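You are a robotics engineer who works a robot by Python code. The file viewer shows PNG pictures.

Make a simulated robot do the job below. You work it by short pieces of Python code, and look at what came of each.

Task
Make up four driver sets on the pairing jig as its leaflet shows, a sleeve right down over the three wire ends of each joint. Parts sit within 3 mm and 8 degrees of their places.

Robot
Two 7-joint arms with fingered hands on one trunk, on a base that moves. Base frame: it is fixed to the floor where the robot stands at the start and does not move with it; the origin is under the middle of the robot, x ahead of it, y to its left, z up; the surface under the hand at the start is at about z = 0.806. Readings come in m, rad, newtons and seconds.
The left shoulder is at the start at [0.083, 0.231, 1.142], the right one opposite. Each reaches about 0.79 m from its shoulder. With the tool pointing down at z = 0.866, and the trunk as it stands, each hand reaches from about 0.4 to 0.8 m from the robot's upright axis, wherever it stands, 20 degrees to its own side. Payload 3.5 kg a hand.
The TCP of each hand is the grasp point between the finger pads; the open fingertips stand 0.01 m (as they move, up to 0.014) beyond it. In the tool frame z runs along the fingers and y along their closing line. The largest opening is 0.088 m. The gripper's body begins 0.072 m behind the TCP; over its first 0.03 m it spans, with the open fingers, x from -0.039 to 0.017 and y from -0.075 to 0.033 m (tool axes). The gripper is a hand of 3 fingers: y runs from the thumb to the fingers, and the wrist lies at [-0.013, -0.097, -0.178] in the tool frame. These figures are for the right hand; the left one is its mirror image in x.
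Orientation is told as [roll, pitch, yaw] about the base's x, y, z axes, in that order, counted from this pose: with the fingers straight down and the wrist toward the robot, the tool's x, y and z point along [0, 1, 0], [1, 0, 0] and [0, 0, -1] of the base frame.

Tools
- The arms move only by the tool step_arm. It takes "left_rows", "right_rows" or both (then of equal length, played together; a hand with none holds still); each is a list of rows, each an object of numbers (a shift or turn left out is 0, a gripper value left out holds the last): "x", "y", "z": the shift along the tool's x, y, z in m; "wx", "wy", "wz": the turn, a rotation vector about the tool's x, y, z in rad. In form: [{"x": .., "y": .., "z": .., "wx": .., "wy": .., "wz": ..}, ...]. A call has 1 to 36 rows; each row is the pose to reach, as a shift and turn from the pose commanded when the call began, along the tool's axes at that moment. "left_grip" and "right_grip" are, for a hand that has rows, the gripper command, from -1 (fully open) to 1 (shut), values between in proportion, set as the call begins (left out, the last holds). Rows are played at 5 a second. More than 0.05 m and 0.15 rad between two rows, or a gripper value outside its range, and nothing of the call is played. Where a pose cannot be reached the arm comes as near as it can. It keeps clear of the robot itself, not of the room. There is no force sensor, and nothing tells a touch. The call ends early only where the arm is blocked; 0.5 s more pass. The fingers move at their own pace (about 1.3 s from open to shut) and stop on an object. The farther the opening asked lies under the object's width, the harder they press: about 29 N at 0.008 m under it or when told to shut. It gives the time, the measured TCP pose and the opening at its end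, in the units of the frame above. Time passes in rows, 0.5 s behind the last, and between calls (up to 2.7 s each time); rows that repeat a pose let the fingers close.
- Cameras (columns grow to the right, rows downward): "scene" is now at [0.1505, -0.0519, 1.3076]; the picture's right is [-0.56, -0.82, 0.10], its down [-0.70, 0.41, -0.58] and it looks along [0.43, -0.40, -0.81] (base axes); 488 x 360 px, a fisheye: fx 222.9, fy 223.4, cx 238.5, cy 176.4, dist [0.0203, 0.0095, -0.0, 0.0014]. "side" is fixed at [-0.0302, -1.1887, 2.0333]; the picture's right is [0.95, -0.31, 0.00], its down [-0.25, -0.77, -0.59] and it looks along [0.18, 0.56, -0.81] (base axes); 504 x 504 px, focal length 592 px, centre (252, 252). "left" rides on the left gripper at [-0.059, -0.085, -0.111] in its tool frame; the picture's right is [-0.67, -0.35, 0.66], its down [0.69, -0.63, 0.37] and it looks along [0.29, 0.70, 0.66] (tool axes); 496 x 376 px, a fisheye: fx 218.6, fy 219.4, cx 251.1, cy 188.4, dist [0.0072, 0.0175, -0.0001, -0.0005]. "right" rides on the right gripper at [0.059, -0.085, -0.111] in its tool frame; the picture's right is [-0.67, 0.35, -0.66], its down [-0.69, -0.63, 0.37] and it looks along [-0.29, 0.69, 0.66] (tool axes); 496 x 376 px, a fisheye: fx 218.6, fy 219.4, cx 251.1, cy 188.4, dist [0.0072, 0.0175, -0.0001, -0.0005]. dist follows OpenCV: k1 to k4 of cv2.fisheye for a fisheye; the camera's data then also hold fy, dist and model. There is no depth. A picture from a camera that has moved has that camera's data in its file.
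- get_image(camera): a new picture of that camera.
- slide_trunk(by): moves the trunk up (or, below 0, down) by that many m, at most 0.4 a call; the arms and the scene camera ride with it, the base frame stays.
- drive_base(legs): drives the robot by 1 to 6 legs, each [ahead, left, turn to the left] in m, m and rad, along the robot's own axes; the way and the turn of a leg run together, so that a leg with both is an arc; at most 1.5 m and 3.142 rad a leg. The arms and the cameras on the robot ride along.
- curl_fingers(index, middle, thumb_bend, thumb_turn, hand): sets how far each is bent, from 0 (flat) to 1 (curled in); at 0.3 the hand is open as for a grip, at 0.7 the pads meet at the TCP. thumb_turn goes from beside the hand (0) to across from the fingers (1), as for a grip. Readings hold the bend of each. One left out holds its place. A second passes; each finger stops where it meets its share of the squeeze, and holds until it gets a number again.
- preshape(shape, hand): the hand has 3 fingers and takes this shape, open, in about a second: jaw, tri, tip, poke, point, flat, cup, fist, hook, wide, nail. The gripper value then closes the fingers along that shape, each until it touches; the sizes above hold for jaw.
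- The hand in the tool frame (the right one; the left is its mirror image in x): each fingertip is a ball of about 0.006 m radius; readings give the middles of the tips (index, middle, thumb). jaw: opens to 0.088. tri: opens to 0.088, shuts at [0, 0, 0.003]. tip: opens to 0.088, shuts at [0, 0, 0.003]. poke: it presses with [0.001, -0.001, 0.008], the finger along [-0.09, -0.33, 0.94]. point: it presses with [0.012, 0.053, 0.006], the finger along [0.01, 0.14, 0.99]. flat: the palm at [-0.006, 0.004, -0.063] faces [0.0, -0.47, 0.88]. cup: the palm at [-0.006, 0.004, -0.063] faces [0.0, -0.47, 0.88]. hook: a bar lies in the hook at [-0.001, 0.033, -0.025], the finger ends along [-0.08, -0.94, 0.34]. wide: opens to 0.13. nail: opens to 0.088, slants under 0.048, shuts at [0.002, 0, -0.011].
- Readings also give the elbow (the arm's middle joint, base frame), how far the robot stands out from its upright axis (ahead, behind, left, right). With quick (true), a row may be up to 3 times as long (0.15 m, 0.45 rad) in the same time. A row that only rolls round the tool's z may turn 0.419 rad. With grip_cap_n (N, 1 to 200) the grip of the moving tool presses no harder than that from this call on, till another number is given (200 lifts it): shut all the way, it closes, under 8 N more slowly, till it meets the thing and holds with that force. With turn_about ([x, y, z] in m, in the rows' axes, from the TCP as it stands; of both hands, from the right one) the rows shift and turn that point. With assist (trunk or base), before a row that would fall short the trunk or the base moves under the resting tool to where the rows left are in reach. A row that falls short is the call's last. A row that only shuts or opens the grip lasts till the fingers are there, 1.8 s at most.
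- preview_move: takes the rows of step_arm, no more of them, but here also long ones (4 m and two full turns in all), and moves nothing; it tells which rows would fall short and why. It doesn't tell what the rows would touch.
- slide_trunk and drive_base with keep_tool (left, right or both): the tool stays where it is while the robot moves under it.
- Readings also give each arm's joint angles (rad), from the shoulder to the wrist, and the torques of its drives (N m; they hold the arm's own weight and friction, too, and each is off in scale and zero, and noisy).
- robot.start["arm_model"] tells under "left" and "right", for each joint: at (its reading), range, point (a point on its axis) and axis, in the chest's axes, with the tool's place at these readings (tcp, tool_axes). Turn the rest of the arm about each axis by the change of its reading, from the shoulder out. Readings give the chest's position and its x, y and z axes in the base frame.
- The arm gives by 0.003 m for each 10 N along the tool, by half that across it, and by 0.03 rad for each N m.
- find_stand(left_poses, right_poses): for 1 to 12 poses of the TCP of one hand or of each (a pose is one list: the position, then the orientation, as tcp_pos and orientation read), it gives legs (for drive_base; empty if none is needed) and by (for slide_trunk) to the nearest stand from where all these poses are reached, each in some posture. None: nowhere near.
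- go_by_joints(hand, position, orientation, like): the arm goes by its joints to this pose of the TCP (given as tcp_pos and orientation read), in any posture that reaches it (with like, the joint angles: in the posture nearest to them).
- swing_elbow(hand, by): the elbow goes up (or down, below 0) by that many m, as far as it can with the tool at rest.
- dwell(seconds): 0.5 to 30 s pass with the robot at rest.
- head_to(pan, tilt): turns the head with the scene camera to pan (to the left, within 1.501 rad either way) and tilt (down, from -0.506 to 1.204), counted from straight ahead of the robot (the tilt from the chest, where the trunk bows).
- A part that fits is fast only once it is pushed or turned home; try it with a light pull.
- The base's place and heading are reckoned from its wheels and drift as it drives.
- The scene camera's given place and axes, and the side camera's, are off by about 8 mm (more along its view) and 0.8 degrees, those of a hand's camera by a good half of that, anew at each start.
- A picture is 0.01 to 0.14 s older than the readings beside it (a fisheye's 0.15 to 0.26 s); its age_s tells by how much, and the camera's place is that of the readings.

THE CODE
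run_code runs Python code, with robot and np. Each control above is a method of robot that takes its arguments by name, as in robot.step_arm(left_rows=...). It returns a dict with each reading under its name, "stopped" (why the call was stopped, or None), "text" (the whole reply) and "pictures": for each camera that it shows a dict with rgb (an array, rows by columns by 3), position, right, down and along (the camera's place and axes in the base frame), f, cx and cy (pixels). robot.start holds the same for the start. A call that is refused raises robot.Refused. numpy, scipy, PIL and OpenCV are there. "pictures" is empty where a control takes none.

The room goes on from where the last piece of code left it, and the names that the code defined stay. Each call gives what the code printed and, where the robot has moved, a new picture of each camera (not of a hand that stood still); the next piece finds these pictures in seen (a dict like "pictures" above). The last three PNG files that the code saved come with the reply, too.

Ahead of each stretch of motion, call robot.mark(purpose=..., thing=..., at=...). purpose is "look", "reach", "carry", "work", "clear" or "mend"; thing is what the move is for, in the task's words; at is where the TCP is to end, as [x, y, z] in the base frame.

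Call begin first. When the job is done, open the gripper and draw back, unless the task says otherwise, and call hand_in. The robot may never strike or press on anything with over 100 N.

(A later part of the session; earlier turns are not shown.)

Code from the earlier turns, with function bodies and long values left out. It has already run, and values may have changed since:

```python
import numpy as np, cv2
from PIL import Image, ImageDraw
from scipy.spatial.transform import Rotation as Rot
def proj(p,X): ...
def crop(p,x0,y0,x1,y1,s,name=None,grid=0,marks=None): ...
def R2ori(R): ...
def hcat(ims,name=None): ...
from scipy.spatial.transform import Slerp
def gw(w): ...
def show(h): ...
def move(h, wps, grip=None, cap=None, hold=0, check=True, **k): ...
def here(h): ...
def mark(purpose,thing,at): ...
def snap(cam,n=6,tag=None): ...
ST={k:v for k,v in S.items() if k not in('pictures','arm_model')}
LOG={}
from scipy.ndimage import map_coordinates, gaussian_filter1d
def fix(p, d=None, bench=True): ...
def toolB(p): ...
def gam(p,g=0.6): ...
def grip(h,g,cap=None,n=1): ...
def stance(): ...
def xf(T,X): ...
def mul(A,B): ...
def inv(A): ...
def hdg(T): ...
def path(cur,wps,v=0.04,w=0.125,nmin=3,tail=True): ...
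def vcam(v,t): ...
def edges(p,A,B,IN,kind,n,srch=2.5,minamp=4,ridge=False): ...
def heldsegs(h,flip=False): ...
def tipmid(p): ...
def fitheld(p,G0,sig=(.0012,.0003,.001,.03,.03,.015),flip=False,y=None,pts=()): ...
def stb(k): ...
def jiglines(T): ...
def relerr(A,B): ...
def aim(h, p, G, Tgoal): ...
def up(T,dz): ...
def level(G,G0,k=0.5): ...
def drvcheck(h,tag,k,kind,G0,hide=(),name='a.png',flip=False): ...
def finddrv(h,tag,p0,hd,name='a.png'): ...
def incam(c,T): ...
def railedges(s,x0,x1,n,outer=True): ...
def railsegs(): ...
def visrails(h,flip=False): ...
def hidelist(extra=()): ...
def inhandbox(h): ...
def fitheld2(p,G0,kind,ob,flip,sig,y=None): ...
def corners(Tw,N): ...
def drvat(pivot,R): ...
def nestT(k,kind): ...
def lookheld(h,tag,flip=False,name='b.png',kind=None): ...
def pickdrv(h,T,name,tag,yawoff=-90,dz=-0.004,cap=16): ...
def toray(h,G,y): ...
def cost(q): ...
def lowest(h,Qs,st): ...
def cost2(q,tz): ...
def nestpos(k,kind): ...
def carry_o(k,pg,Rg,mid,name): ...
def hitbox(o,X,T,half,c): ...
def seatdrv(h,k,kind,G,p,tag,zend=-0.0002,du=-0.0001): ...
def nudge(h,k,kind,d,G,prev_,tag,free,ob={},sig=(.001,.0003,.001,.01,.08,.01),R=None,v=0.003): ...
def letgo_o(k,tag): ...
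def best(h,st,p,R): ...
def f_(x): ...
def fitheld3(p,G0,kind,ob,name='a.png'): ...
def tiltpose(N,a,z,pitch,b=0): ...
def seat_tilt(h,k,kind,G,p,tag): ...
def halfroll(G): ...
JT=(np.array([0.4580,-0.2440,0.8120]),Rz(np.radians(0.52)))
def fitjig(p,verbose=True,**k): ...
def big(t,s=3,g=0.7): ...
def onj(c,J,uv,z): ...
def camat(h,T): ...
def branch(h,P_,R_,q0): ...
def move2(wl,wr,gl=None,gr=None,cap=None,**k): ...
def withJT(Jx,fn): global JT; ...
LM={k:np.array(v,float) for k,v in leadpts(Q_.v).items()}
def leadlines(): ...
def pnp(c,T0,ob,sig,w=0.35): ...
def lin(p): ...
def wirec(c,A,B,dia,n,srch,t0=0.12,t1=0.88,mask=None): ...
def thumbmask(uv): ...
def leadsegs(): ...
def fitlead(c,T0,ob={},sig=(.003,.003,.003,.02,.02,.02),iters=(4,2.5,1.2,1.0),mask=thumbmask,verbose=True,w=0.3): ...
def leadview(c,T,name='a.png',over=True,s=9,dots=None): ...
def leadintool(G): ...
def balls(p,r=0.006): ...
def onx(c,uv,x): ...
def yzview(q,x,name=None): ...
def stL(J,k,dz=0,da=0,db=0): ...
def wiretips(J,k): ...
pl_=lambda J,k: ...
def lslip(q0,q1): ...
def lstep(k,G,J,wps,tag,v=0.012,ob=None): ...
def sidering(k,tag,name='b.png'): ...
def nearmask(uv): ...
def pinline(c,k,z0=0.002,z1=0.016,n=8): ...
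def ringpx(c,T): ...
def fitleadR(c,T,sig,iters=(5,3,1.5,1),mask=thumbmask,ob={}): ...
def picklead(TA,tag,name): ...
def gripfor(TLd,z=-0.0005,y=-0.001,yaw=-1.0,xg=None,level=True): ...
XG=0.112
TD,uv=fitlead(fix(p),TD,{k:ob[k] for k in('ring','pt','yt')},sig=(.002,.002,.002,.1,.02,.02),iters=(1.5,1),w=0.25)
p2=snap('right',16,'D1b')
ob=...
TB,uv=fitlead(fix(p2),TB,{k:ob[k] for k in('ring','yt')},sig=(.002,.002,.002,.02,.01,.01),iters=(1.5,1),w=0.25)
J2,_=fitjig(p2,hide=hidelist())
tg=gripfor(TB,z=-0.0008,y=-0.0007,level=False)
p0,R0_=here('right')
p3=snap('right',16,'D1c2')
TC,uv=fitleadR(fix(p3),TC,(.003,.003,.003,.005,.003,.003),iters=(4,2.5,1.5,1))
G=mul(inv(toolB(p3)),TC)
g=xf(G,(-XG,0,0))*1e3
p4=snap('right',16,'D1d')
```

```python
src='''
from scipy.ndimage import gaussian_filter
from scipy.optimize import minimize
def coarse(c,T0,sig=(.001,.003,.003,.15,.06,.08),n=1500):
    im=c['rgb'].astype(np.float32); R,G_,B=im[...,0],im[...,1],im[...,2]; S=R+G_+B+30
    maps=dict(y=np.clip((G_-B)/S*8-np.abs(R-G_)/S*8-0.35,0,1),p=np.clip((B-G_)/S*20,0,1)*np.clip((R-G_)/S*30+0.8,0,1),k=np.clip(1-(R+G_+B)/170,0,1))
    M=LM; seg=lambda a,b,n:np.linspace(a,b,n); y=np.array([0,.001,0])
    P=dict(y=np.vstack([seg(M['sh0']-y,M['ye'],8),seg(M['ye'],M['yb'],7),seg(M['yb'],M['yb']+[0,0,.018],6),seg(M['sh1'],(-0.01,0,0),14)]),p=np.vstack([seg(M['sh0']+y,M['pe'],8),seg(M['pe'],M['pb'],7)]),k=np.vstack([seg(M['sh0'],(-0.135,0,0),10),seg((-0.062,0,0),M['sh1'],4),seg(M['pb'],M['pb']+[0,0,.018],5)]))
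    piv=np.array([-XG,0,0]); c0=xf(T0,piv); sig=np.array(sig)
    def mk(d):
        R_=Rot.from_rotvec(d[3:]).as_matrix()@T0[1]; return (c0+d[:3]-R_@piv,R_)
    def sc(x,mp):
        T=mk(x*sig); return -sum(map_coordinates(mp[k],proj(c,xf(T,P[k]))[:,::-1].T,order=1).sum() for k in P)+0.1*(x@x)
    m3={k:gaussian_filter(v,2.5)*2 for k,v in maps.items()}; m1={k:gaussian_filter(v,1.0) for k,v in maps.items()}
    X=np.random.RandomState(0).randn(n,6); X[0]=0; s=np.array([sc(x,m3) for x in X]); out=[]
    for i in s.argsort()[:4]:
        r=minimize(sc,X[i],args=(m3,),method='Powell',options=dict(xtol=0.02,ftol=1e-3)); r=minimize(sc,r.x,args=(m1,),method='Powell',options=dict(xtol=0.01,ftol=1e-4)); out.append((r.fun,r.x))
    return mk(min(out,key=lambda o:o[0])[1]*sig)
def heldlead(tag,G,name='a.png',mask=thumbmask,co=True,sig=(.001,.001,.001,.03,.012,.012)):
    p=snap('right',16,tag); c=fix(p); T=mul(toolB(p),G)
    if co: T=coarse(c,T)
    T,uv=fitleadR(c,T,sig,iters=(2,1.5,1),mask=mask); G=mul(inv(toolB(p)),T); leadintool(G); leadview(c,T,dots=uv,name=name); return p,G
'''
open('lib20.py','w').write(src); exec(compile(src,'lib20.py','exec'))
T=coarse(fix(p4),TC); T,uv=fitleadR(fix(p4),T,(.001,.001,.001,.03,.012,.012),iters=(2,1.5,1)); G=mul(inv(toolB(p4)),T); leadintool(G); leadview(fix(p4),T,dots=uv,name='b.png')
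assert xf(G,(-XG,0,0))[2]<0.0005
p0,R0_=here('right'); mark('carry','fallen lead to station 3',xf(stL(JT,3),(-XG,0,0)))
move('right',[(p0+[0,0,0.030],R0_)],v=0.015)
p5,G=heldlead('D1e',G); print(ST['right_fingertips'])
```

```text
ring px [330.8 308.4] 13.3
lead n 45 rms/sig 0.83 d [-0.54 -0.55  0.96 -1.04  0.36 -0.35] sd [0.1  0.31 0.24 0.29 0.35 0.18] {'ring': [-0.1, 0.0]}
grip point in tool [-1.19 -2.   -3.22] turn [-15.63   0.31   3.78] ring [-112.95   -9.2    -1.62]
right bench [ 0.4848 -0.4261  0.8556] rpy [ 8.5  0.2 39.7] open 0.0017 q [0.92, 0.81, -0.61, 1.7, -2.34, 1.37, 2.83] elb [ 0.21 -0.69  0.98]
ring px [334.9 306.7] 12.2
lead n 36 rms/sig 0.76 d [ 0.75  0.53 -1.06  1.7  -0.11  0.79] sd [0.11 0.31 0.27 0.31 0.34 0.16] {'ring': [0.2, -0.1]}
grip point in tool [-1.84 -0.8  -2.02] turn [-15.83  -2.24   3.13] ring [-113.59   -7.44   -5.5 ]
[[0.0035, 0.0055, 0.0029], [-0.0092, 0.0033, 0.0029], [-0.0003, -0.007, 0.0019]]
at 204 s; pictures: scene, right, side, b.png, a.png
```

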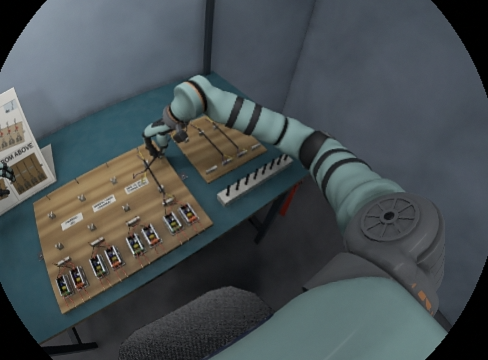

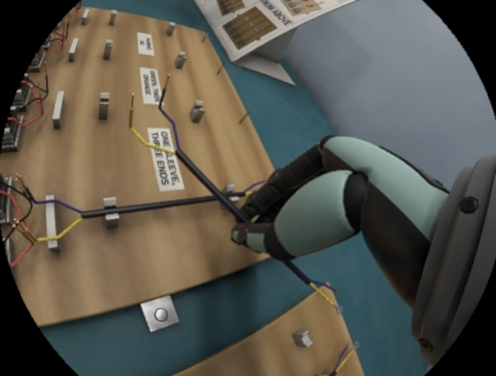

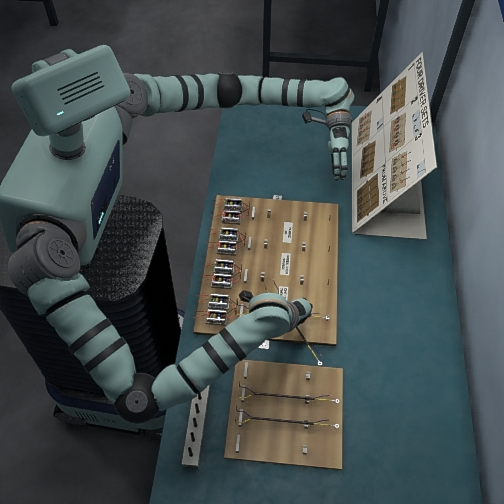

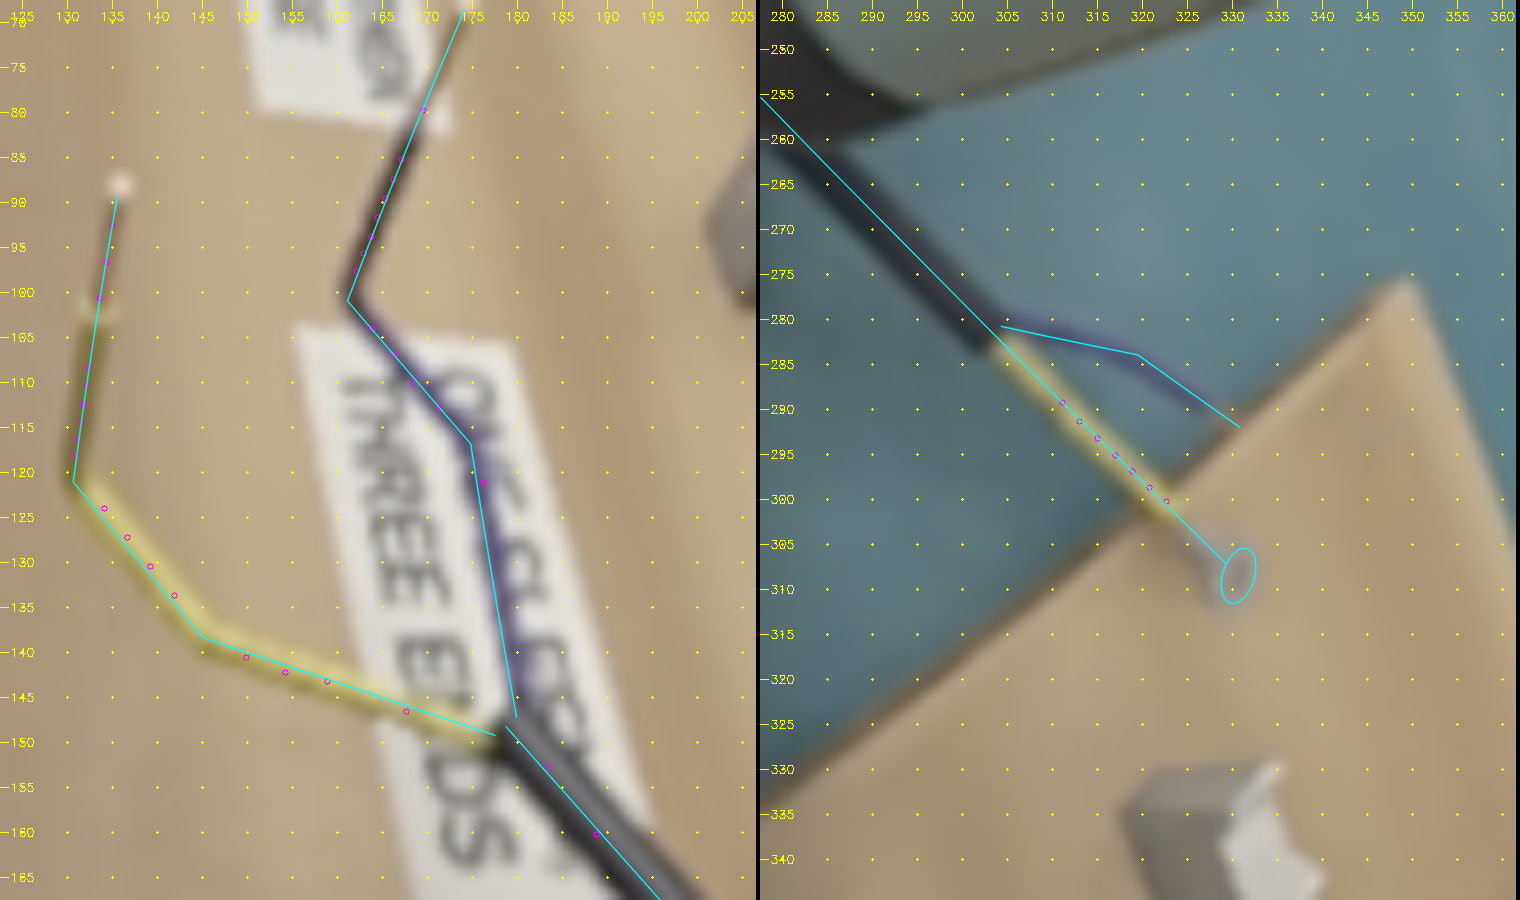

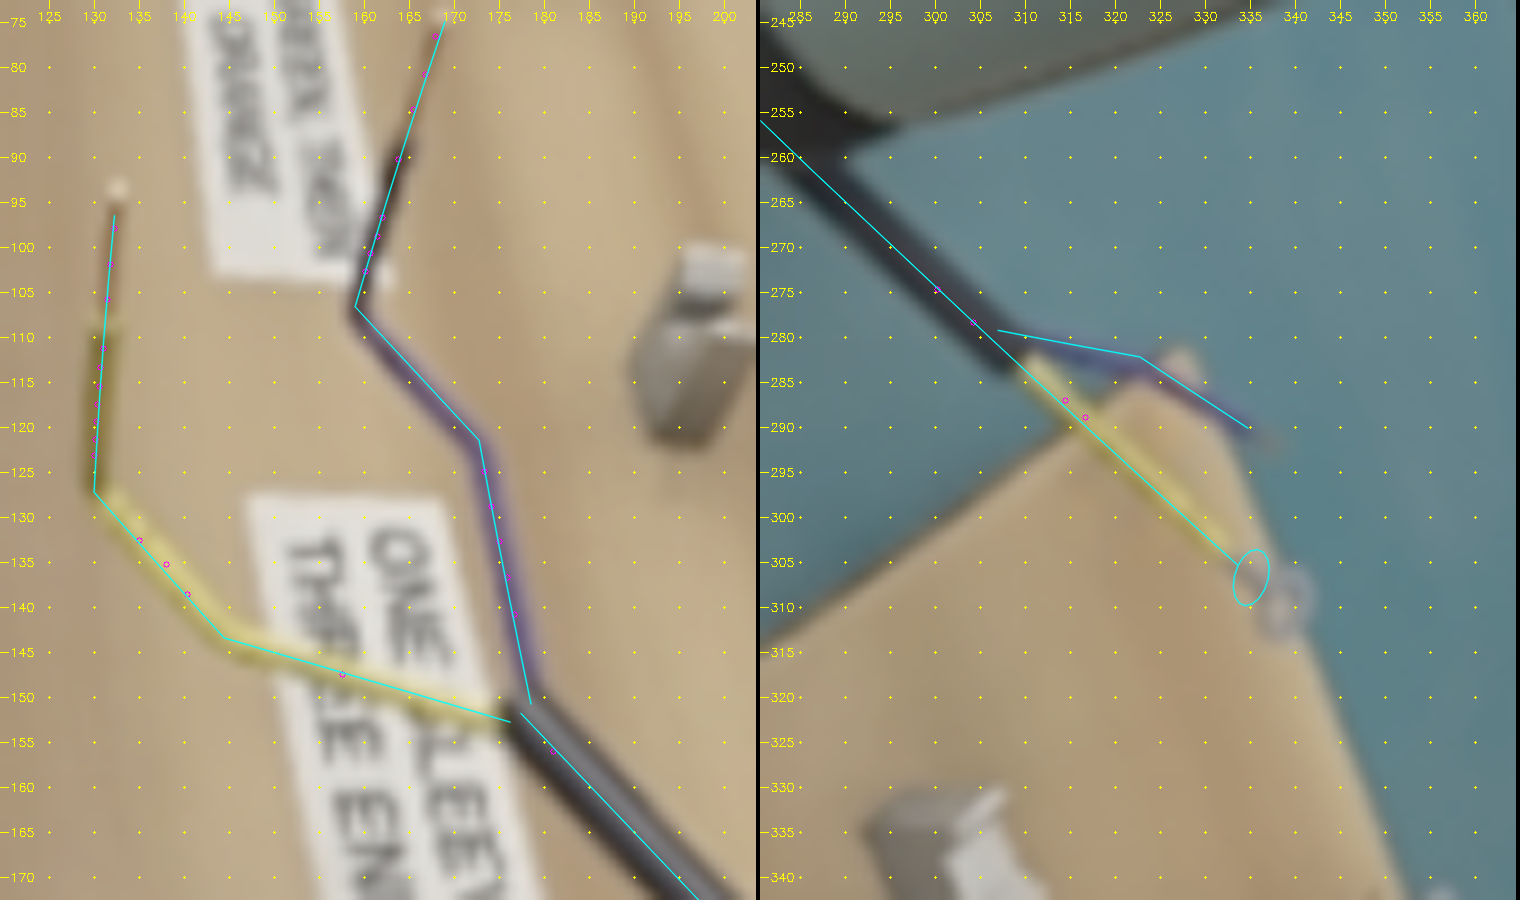

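```python
import glob
import linecache
import re
def findsrc(nm):
    out=None
    for k in sorted([k for k in linecache.cache if re.match(r'code\d+',k)],key=lambda s:int(re.findall(r'\d+',s)[0])):
        L=linecache.getlines(k)
        for i,l in enumerate(L):
            if l.startswith('def %s('%nm):
                j=i+1
                while j<len(L) and (L[j].startswith(' ') or L[j].strip()==''): j+=1
                out=(k,''.join(L[i:j]))
    for f in glob.glob('lib*.py'):
        L=open(f).readlines()
        for i,l in enumerate(L):
            if l.startswith('def %s('%nm):
                j=i+1
                while j<len(L) and (L[j].startswith(' ') or L[j].strip()==''): j+=1
                print(f,''.join(L[i:j]))
    if out: print(*out)
for nm in ['move','move2','rowsfor','here','mark','snap','toolcam','toolB','view','fix','grip','gw','prevq','show','best','branch','stance','tri','incam','balls']:
    findsrc(nm)
```

```text
rows':rowsto(h,meas(h),T[::-1][::int(np.ceil(len(T)/36))][::-1])})['text']
        if 'every row' not in t: raise RuntimeError(t)
    cur=meas(h)
    while T:
        kw={h+'_rows':rowsto(h,cur,T[:36])}
        if grip is not None: kw[h+'_grip']=grip
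        if cap is not None: kw['grip_cap_n']=cap
        r=upd(robot.step_arm(**kw)); cur=T[:36][-1]; T=T[36:]
        if r.get('stopped') or 'short' in r['text']: print(r['text'][:400]); break
    show(h); return r

code11 def move(h,wps,grip=None,cap=None,hold=0,check=True,**k):
    # wps in bench axes, counted from the measured pose
    T=path(meas(h),[W_(*x) for x in wps],**k); T+= [T[-1]]*hold
    if check:
        t=robot.preview_move(**{h+'_rows':rowsto(h,meas(h),T[::-1][::int(np.ceil(len(T)/36))][::-1])})['text']
        if 'every row' not in t: raise RuntimeError(t)
    cur=meas(h)
    while T:
        kw={h+'_rows':rowsto(h,cur,T[:36])}
        if grip is not None: kw[h+'_grip']=grip
        if cap is not None: kw['grip_cap_n']=cap
        r=upd(robot.step_arm(**kw)); cur=T[:36][-1]; T=T[36:]
        if r.get('stopped') or 'short' in r['text']: print(r['text'][:400]); break
    show(h); return r

lib15.py def move2(wl,wr,gl=None,gr=None,cap=None,**k):
    W={'left':wl,'right':wr}; n=3
    for _ in range(3):
        T={h:path(meas(h),[W_(*x) for x in W[h]],nmin=n,**k) for h in W}; n=max(len(t) for t in T.values())
        if len({len(t) for t in T.values()})==1: break
    assert n<=36
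    kw={h+'_rows':rowsto(h,meas(h),T[h]) for h in W}
    t=robot.preview_move(**kw)['text']
    if 'short' in t or 'every row' not in t: raise RuntimeError(t)
    if gl is not None: kw['left_grip']=gl
    if gr is not None: kw['right_grip']=gr
    if cap is not None: kw['grip_cap_n']=cap
    r=upd(robot.step_arm(**kw))
    if r.get('stopped') or 'short' in r['text']: print(r['text'][:400])
    show('left'); show('right'); return r

code137 def move2(wl,wr,gl=None,gr=None,cap=None,**k):
    W={'left':wl,'right':wr}; n=3
    for _ in range(3):
        T={h:path(meas(h),[W_(*x) for x in W[h]],nmin=n,**k) for h in W}; n=max(len(t) for t in T.values())
        if len({len(t) for t in T.values()})==1: break
    assert n<=36
    kw={h+'_rows':rowsto(h,meas(h),T[h]) for h in W}
    t=robot.preview_move(**kw)['text']
    if 'short' in t or 'every row' not in t: raise RuntimeError(t)
    if gl is not None: kw['left_grip']=gl
    if gr is not None: kw['right_grip']=gr
    if cap is not None: kw['grip_cap_n']=cap
    r=upd(robot.step_arm(**kw))
    if r.get('stopped') or 'short' in r['text']: print(r['text'][:400])
    show('left'); show('right'); return r

lib4.py def here(h):
    p,R=meas(h); return toB(p),Rz(-ANG)@R

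code11 def here(h):
    p,R=meas(h); return toB(p),Rz(-ANG)@R

lib4.py def mark(purpose,thing,at): robot.mark(purpose=purpose,thing=thing,at=[float(x) for x in toW(at)])

code11 def mark(purpose,thing,at): robot.mark(purpose=purpose,thing=thing,at=[float(x) for x in toW(at)])

lib4.py def snap(cam,n=6,tag=None):
    p=shot(cam,n); p.pop('f32'); p['st']=dict(ST); p['cam']=cam
    if tag: LOG[tag]=p
    return p

code11 def snap(cam,n=6,tag=None):
    p=shot(cam,n); p.pop('f32'); p['st']=dict(ST); p['cam']=cam
    if tag: LOG[tag]=p
    return p

lib5.py def toolcam(h,p,d=None):
    # the hand camera in tool axes
    d=MNT[h] if d is None else d; t,R=NOM[h]; pos=t+R@d[:3]; R=R@Rot.from_rotvec(d[3:6]).as_matrix()
    q=dict(p); q.update(position=pos,right=R[:,0],down=R[:,1],along=R[:,2]); return q

code15 def toolcam(h,p,d=None):
    # the hand camera in tool axes
    d=MNT[h] if d is None else d; t,R=NOM[h]; pos=t+R@d[:3]; R=R@Rot.from_rotvec(d[3:6]).as_matrix()
    q=dict(p); q.update(position=pos,right=R[:,0],down=R[:,1],along=R[:,2]); return q

lib5.py def toolB(p):
    t,R=camtool(p); return toB(t),Rz(-ANG)@R

code15 def toolB(p):
    t,R=camtool(p); return toB(t),Rz(-ANG)@R

lib7.py def view(p,X,hw,hh,s,layers=(),g=0.6,grid=10,name=None,dots=None):
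    uv=proj(p,np.asarray(X,float)); x0=max(0,int(uv[0]-hw)); y0=max(0,int(uv[1]-hh)); c=crop(gam(p,g),x0,y0,x0+2*hw,y0+2*hh,s,grid=grid,marks=dots)
    for lines,col in layers: draw(c,x0,y0,s,p,lines,col)
    if name: Image.fromarray(c).save(name)
    return c

code40 def view(p,X,hw,hh,s,layers=(),g=0.6,grid=10,name=None,dots=None):
    uv=proj(p,np.asarray(X,float)); x0=max(0,int(uv[0]-hw)); y0=max(0,int(uv[1]-hh)); c=crop(gam(p,g),x0,y0,x0+2*hw,y0+2*hh,s,grid=grid,marks=dots)
    for lines,col in layers: draw(c,x0,y0,s,p,lines,col)
    if name: Image.fromarray(c).save(name)
    return c

lib5.py def fix(p,d=None,bench=True):
    # camera with its mount error taken out, in bench axes
    d=MNT[p['cam']] if d is None else d
    R=camR(p); pos=p['position']+R@d[:3]; R=R@Rot.from_rotvec(d[3:6]).as_matrix()
    if bench: B=Rz(-ANG); pos=B@pos; R=B@R
    q=dict(p); q.update(position=pos,right=R[:,0],down=R[:,1],along=R[:,2]); return q

code15 def fix(p,d=None,bench=True):
    # camera with its mount error taken out, in bench axes
    d=MNT[p['cam']] if d is None else d
    R=camR(p); pos=p['position']+R@d[:3]; R=R@Rot.from_rotvec(d[3:6]).as_matrix()
    if bench: B=Rz(-ANG); pos=B@pos; R=B@R
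    q=dict(p); q.update(position=pos,right=R[:,0],down=R[:,1],along=R[:,2]); return q

lib6.py def grip(h,g,cap=None,n=1):
    kw={h+'_rows':[{}]*n,h+'_grip':g}
    if cap is not None: kw['grip_cap_n']=cap
    r=upd(robot.step_arm(**kw)); show(h); print(ST[h+'_fingertips']); return r

code17 def grip(h,g,cap=None,n=1):
    kw={h+'_rows':[{}]*n,h+'_grip':g}
    if cap is not None: kw['grip_cap_n']=cap
    r=upd(robot.step_arm(**kw)); show(h); print(ST[h+'_fingertips']); return r

lib4.py def gw(w): return float(np.clip(1-2*w/0.088,-1,1))

code11 def gw(w): return float(np.clip(1-2*w/0.088,-1,1))

code30 def prevq(h,wps):
    T=path(meas(h),[W_(*x) for x in wps]); n=len(T); T=T[::-1][::int(np.ceil(len(T)/36))][::-1]
    t=robot.preview_move(**{h+'_rows':rowsto(h,meas(h),T)})['text'].split('\n')[0]; return n,len(T),t

lib4.py def show(h):
    p,R=meas(h); Rb=Rz(-ANG)@R
    print(h,'bench',toB(p).round(4),'rpy',np.degrees(R2ori(Rb)).round(1),'open',ST[h+'_opening'],'q',np.round(ST[h+'_joint angles'],2).tolist(),'elb',toB(ST[h+'_elbow']).round(2))

code11 def show(h):
    p,R=meas(h); Rb=Rz(-ANG)@R
    print(h,'bench',toB(p).round(4),'rpy',np.degrees(R2ori(Rb)).round(1),'open',ST[h+'_opening'],'q',np.round(ST[h+'_joint angles'],2).tolist(),'elb',toB(ST[h+'_elbow']).round(2))

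code114 def best(h,st,p,R):
    r=sols(h,st,np.array(p),R); Q=r[0] if isinstance(r,tuple) else r
    if len(Q)==0: return None
    sg=1 if h=='left' else -1
    Q=Q[Q[:,2]<0]
    if len(Q)==0: return None
    m=margin(h,Q); return Q[m.argmax()],m.max()

code135 def branch(h,P_,R_,q0):
    Q,E=sols(h,st,np.array(P_),R_)
    if not len(Q): return None
    i=np.abs(Q-q0).max(1).argmin(); return Q[i].round(2),round(margin(h,Q[i]),2)

code24 def stance():
    x,y,th=ST['robot x, y, heading']; b=toB([x,y,0]); return (b[0],b[1],np.degrees(th-ANG))

lib.py def tri(obs):
    A=np.zeros((3,3)); b=np.zeros(3)
    for p,uv in obs:
        d=ray(p,uv); M=np.eye(3)-np.outer(d,d); A+=M; b+=M@p['position']
    X=np.linalg.solve(A,b)
    return X,[np.round(proj(p,X)-np.array(uv),2) for p,uv in obs]

code2 def tri(obs):
    A=np.zeros((3,3)); b=np.zeros(3)
    for p,uv in obs:
        d=ray(p,uv); M=np.eye(3)-np.outer(d,d); A+=M; b+=M@p['position']
    X=np.linalg.solve(A,b)
    return X,[np.round(proj(p,X)-np.array(uv),2) for p,uv in obs]

code60 def incam(c,T):
    q=dict(c); Ti=inv(T); q['position']=xf(Ti,c['position'])
    for k in['right','down','along']: q[k]=Ti[1]@c[k]
    return q

code147 def balls(p,r=0.006):
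    c=toolcam(p['cam'],p); L=[]
    for t in np.array(p['st'][p['cam']+'_fingertips']):
        d=t-c['position']; a=np.cross(d,[0,0,1.]); a/=np.linalg.norm(a); b=np.cross(d,a); b/=np.linalg.norm(b); th=np.linspace(0,2*np.pi,25)
        L.append(t+r*(np.outer(np.cos(th),a)+np.outer(np.sin(th),b)))
    return c,L
at 204 s; pictures: none, as the robot has not moved
```

```python
p=LOG['D1e']; c=fix(p)
ob=dict(ring=np.array((338.8,309.4)),yt=np.array((132.5,93.5)),pt=np.array((168.4,74.3)),yb=np.array((130,127.)),pb=np.array((159,107.5)))
T0=mul(toolB(p),G)
T,uv=fitlead(c,T0,ob,sig=(.002,.002,.002,.1,.05,.05),iters=(2,1.5,1),w=0.5)
Gn=mul(inv(toolB(p)),T); leadintool(Gn); leadview(c,T,dots=uv)
Image.fromarray(big('D1e')).save('b.png') if not isinstance(big('D1e'),type(None)) else None
```

```text
lead n 49 rms/sig 0.61 d [-1.24 -0.78  1.68 -2.44  0.63 -1.02] sd [0.15 0.32 0.28 0.29 0.25 0.19] {'ring': [-0.1, 0.5], 'yt': [0.0, 0.6], 'pt': [0.4, 0.1], 'yb': [-0.1, 0.0], 'pb': [-0.2, 0.0]}
grip point in tool [-1.4  -2.26 -3.65] turn [-13.98  -3.93   4.19] ring [-112.84  -11.29  -10.25]
at 204 s; pictures: a.png, b.png
```

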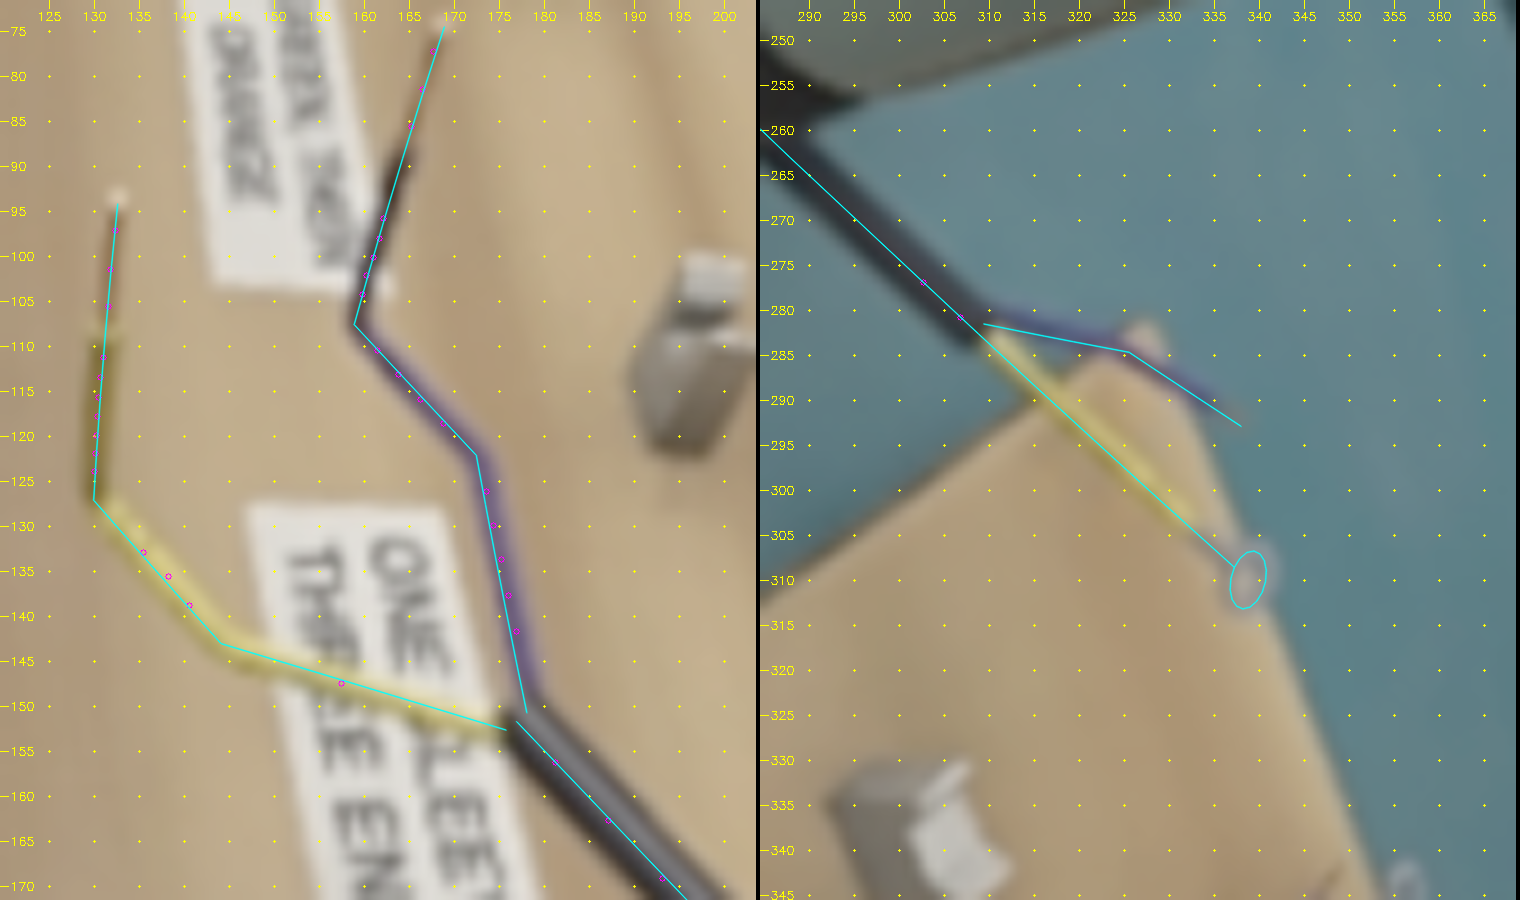

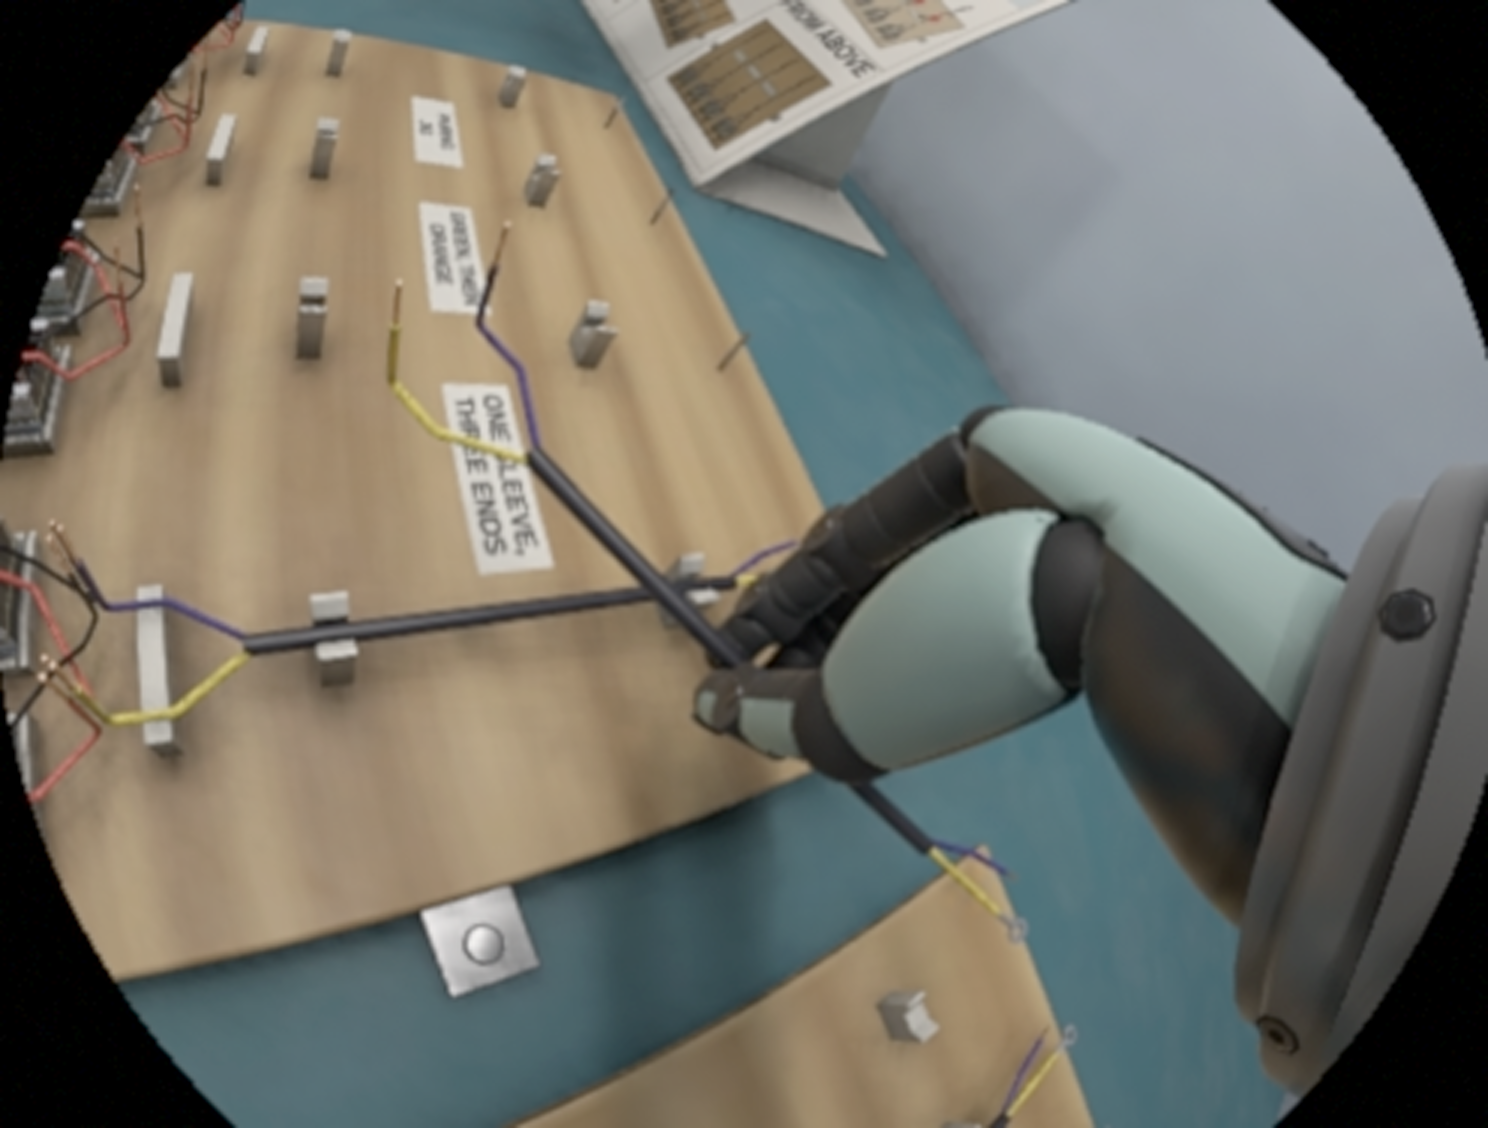

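```python
G=Gn
J,uv=fitjig(p,hide=hidelist()); print(J[0],np.degrees(Rot.from_matrix(J[1]).as_rotvec()))
st=stance(); show('right')
for dz in(50,10,0):
    Tt=mul(stL(J,3,dz=dz*1e-3),inv(G)); print(dz,Tt[0].round(4),np.degrees(R2ori(Tt[1])).round(1),branch('right',Tt[0],Tt[1],np.array(ST['right_joint angles'])))
for k in (1,2):
    Tt=mul(stL(J,k,dz=0.01),inv(G)); print(k,Tt[0].round(4),np.degrees(R2ori(Tt[1])).round(1),branch('right',Tt[0],Tt[1],np.array(ST['right_joint angles'])))
findsrc('path'); findsrc('meas'); findsrc('relerr'); findsrc('thumbmask')
print(np.array(ST['right_fingertips']))
Tn=mul(here('right'),G); print({k:xf(Tn,v).round(4).tolist() for k,v in LM.items()})
```

```text
jig n 236 mad 0.15 d [-0.91  2.35  1.16 -0.19 -0.01 -0.2 ] sd [0.06 0.08 0.21 0.04 0.07 0.03]
[ 0.45773374 -0.24217855  0.81258431] [-0.18744347 -0.00701961  0.31824125]
right bench [ 0.4848 -0.4261  0.8556] rpy [ 8.5  0.2 39.7] open 0.0017 q [0.92, 0.81, -0.61, 1.7, -2.34, 1.37, 2.83] elb [ 0.21 -0.69  0.98]
50 [ 0.4514 -0.2909  0.8723] [ 4.5 14.  95.1] (array([ 1.57,  0.55, -1.33,  1.3 , -1.72,  1.4 ,  2.04]), np.float64(0.96))
10 [ 0.4514 -0.291   0.8323] [ 4.5 14.  95.1] (array([ 1.5 ,  0.51, -1.33,  1.26, -1.76,  1.36,  2.02]), np.float64(0.92))
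0 [ 0.4514 -0.291   0.8223] [ 4.5 14.  95.1] (array([ 1.48,  0.5 , -1.33,  1.24, -1.77,  1.35,  2.01]), np.float64(0.9))
1 [ 0.4503 -0.0907  0.8316] [ 4.5 14.  95.1] None
2 [ 0.4509 -0.1909  0.832 ] [ 4.5 14.  95.1] (array([ 1.58,  0.2 , -1.33,  0.95, -1.77,  1.37,  2.04]), np.float64(0.6))
lib4.py def path(cur,wps,v=0.04,w=0.125,nmin=2):
    Ps=np.array([cur[0]]+[np.asarray(p,float) for p,_ in wps]); Rs=Rot.from_matrix([cur[1]]+[R for _,R in wps])
    d=np.maximum(np.maximum(np.linalg.norm(np.diff(Ps,axis=0),axis=1)/v,(Rs[:-1].inv()*Rs[1:]).magnitude()/w),1e-4)
    s=np.r_[0,np.cumsum(d)]; L=s[-1]; fp=PchipInterpolator(s,Ps) if len(s)>2 else (lambda x:Ps[0]+np.outer(x/L,Ps[1]-Ps[0])); fr=Slerp(s,Rs)
    n=max(nmin,int(np.ceil(L+1.5)))
    while True:
        k=np.arange(n)+.5; sp=np.minimum(1,np.minimum(k,n-k)/2.0); x=np.clip(np.cumsum(sp)/sp.sum()*L,0,L)
        P_=fp(x); R_=fr(x); PP=np.vstack([Ps[:1],P_]); RR=Rot.concatenate([Rs[:1],R_])
        if np.linalg.norm(np.diff(PP,axis=0),axis=1).max()<min(0.049,v*1.25) and (RR[:-1].inv()*RR[1:]).magnitude().max()<0.148: break
        n+=1
    return list(zip(P_,R_.as_matrix()))

lib8.py def path(cur,wps,v=0.04,w=0.125,nmin=3,tail=True):
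    Ps=np.array([cur[0]]+[np.asarray(p,float) for p,_ in wps]); Rs=Rot.from_matrix([cur[1]]+[R for _,R in wps])
    d=np.maximum(np.maximum(np.linalg.norm(np.diff(Ps,axis=0),axis=1)/v,(Rs[:-1].inv()*Rs[1:]).magnitude()/w),1e-4)
    s=np.r_[0,np.cumsum(d)]; L=s[-1]; fp=PchipInterpolator(s,Ps) if len(s)>2 else (lambda x:Ps[0]+np.outer(x/L,Ps[1]-Ps[0])); fr=Slerp(s,Rs)
    n=max(nmin,int(np.ceil(L+1.5)))
    while True:
        k=np.arange(n)+.5; sp=np.minimum(1,k/1.6); dn=[0.003,0.05,0.25,0.6] if tail else [0.3,0.75]
        for i,x in enumerate(dn[:n]): sp[n-1-i]=min(sp[n-1-i],x)
        x=np.clip(np.cumsum(sp)/sp.sum()*L,0,L)
        P_=fp(x); R_=fr(x); PP=np.vstack([Ps[:1],P_]); RR=Rot.concatenate([Rs[:1],R_])
        if np.linalg.norm(np.diff(PP,axis=0),axis=1).max()<min(0.049,v*1.2) and (RR[:-1].inv()*RR[1:]).magnitude().max()<0.148: break
        n+=1
    return list(zip(P_,R_.as_matrix()))

code44 def path(cur,wps,v=0.04,w=0.125,nmin=3,tail=True):
    Ps=np.array([cur[0]]+[np.asarray(p,float) for p,_ in wps]); Rs=Rot.from_matrix([cur[1]]+[R for _,R in wps])
    d=np.maximum(np.maximum(np.linalg.norm(np.diff(Ps,axis=0),axis=1)/v,(Rs[:-1].inv()*Rs[1:]).magnitude()/w),1e-4)
    s=np.r_[0,np.cumsum(d)]; L=s[-1]; fp=PchipInterpolator(s,Ps) if len(s)>2 else (lambda x:Ps[0]+np.outer(x/L,Ps[1]-Ps[0])); fr=Slerp(s,Rs)
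    n=max(nmin,int(np.ceil(L+1.5)))
    while True:
        k=np.arange(n)+.5; sp=np.minimum(1,k/1.6); dn=[0.003,0.05,0.25,0.6] if tail else [0.3,0.75]
        for i,x in enumerate(dn[:n]): sp[n-1-i]=min(sp[n-1-i],x)
        x=np.clip(np.cumsum(sp)/sp.sum()*L,0,L)
        P_=fp(x); R_=fr(x); PP=np.vstack([Ps[:1],P_]); RR=Rot.concatenate([Rs[:1],R_])
        if np.linalg.norm(np.diff(PP,axis=0),axis=1).max()<min(0.049,v*1.2) and (RR[:-1].inv()*RR[1:]).magnitude().max()<0.148: break
        n+=1
    return list(zip(P_,R_.as_matrix()))

lib4.py def meas(h): return np.array(ST[h+'_tcp_pos']),ori2R(ST[h+'_orientation'])

lib6.py def meas(h):
    k=(h,ST['t'])
    if k not in POSE:
        p=shot(h,1); p['cam']=h; POSE[k]=camtool(p)
    return POSE[k]

code17 def meas(h):
    k=(h,ST['t'])
    if k not in POSE:
        p=shot(h,1); p['cam']=h; POSE[k]=camtool(p)
    return POSE[k]

lib9.py def relerr(A,B):
    E=mul(inv(B),A); return np.r_[E[0]*1e3,np.degrees(Rot.from_matrix(E[1]).as_euler('xyz'))].round(2)

code51 def relerr(A,B):
    E=mul(inv(B),A); return np.r_[E[0]*1e3,np.degrees(Rot.from_matrix(E[1]).as_euler('xyz'))].round(2)

lib17.py def thumbmask(uv):
    return cv2.pointPolygonTest(np.array([(226,192),(262,158),(330,130),(400,148),(496,150),(496,376),(405,376),(400,305),(365,235),(303,274),(250,278),(215,255),(226,225)],np.float32),(float(uv[0]),float(uv[1])),False)>=0

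code144 def thumbmask(uv):
    return cv2.pointPolygonTest(np.array([(226,192),(262,158),(330,130),(400,148),(496,150),(496,376),(405,376),(400,305),(365,235),(303,274),(250,278),(215,255),(226,225)],np.float32),(float(uv[0]),float(uv[1])),False)>=0

[[ 0.0035  0.0055  0.0029]
 [-0.0092  0.0033  0.0029]
 [-0.0003 -0.007   0.0019]]
{'ring': [0.5484, -0.5204, 0.8491], 'sh1': [0.521, -0.4814, 0.8533], 'sh0': [0.4463, -0.3748, 0.8648], 'pe': [0.4461, -0.3543, 0.869], 'pb': [0.4381, -0.3429, 0.8703], 'pt': [0.4336, -0.3494, 0.9012], 'ye': [0.4268, -0.3672, 0.8636], 'yb': [0.4189, -0.3558, 0.8648], 'yt': [0.4144, -0.3623, 0.8958], 'tail': [0.5516, -0.5053, 0.8526]}
at 204 s; pictures: none, as the robot has not moved
```

```python
Tt=mul(stL(J,3,dz=0.048,da=0.003),inv(G)); T0=here('right')
sl=Slerp([0,1],Rot.from_matrix([T0[1],Tt[1]]))
wps=[(T0[0]+[-0.002,0.012,0.018],sl(0.12).as_matrix()),(np.array([0.468,-0.35,0.880]),sl(0.6).as_matrix()),Tt]
# check the lead's ends along the way
for P_,R_ in path(T0,wps,v=0.02,w=0.08):
    T=mul((P_,R_),G); print(*[xf(T,LM[k]).round(3) for k in('ring','yb','pb')])
mark('carry','lead',Tt[0])
r=move('right',wps,v=0.02,w=0.08)
p=snap('right',16,'S3a'); c=fix(p); T=mul(toolB(p),G); leadview(c,T); big('S3a')
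```

```text
[ 0.55  -0.516  0.855] [ 0.417 -0.355  0.87 ] [ 0.435 -0.341  0.875]
[ 0.556 -0.502  0.869] [ 0.41  -0.352  0.881] [ 0.428 -0.337  0.886]
[ 0.562 -0.485  0.873] [ 0.403 -0.348  0.882] [ 0.419 -0.331  0.887]
[ 0.566 -0.466  0.877] [ 0.395 -0.343  0.883] [ 0.41  -0.325  0.887]
[ 0.569 -0.446  0.879] [ 0.388 -0.339  0.883] [ 0.402 -0.319  0.887]
[ 0.571 -0.425  0.881] [ 0.382 -0.334  0.884] [ 0.394 -0.313  0.887]
[ 0.573 -0.404  0.883] [ 0.376 -0.329  0.883] [ 0.386 -0.307  0.886]
[ 0.573 -0.382  0.883] [ 0.371 -0.324  0.883] [ 0.379 -0.302  0.885]
[ 0.573 -0.359  0.882] [ 0.367 -0.319  0.882] [ 0.373 -0.296  0.883]
[ 0.572 -0.336  0.881] [ 0.364 -0.315  0.88 ] [ 0.367 -0.291  0.881]
[ 0.571 -0.313  0.878] [ 0.361 -0.309  0.877] [ 0.362 -0.286  0.877]
[ 0.569 -0.299  0.875] [ 0.359 -0.306  0.875] [ 0.36  -0.282  0.875]
[ 0.568 -0.293  0.874] [ 0.359 -0.305  0.874] [ 0.359 -0.281  0.874]
[ 0.568 -0.292  0.874] [ 0.359 -0.305  0.874] [ 0.359 -0.281  0.874]
[ 0.568 -0.291  0.874] [ 0.359 -0.304  0.874] [ 0.358 -0.281  0.874]
right bench [ 0.4525 -0.291   0.8706] rpy [ 4.3 14.1 95.1] open 0.0 q [1.4, 0.49, -1.02, 1.34, -2.09, 1.67, 1.98] elb [ 0.3  -0.57  1.05]
at 208 s; pictures: scene, right, side, a.png
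```

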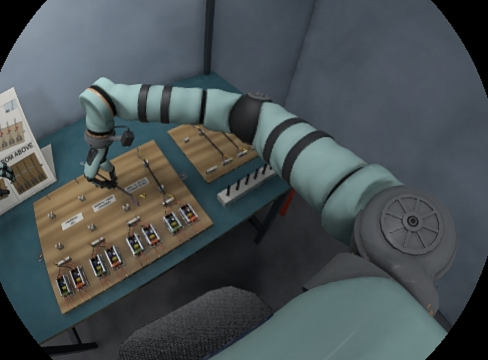

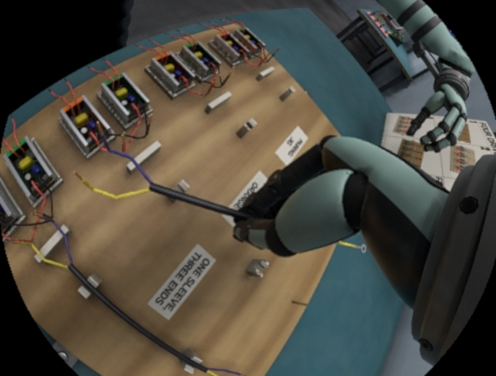

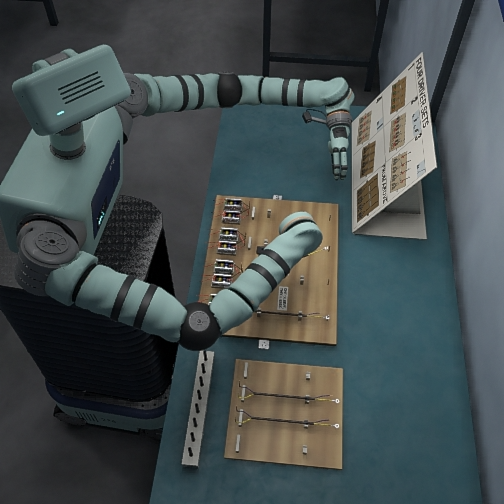

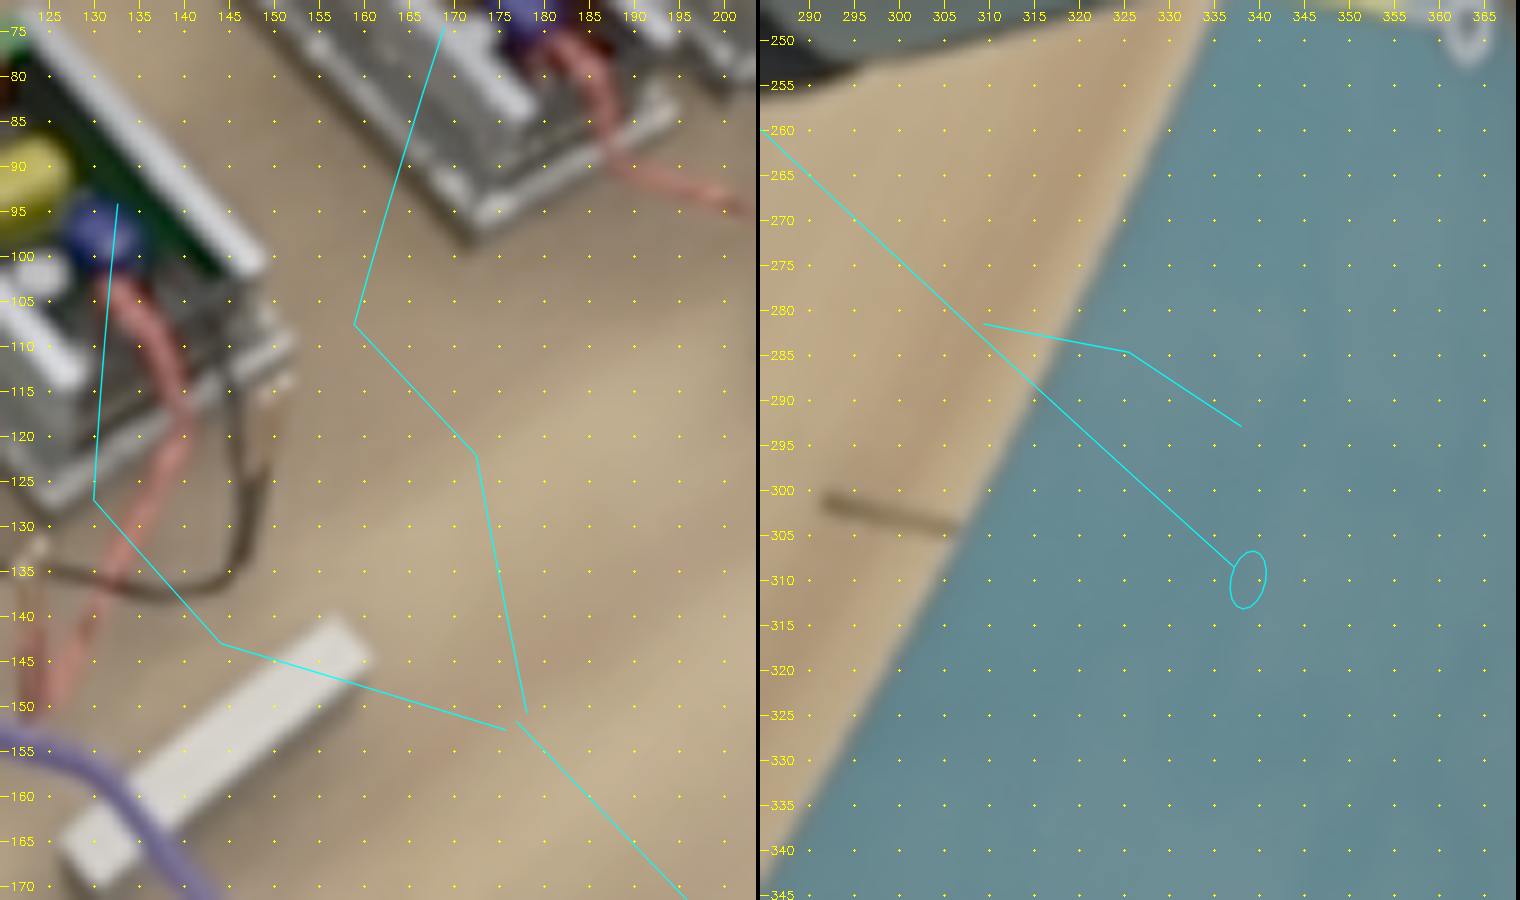

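```python
big('S3a'); print(np.array(ST['right_fingertips']))
Image.fromarray(hcat([crop(gam(p,0.7),60,110,180,230,7,grid=10),crop(gam(p,0.5),200,180,290,270,9,grid=10)])).save('b.png')
Image.fromarray(crop(gam(p,0.7),325,225,385,270,14,grid=5)).save('c.png')
l=snap('left',16,'S3al')
```

```text
[[ 0.0047  0.0032  0.003 ]
 [-0.0094  0.0015  0.0025]
 [ 0.0001 -0.0039  0.0028]]
at 208 s; pictures: b.png, c.png
```

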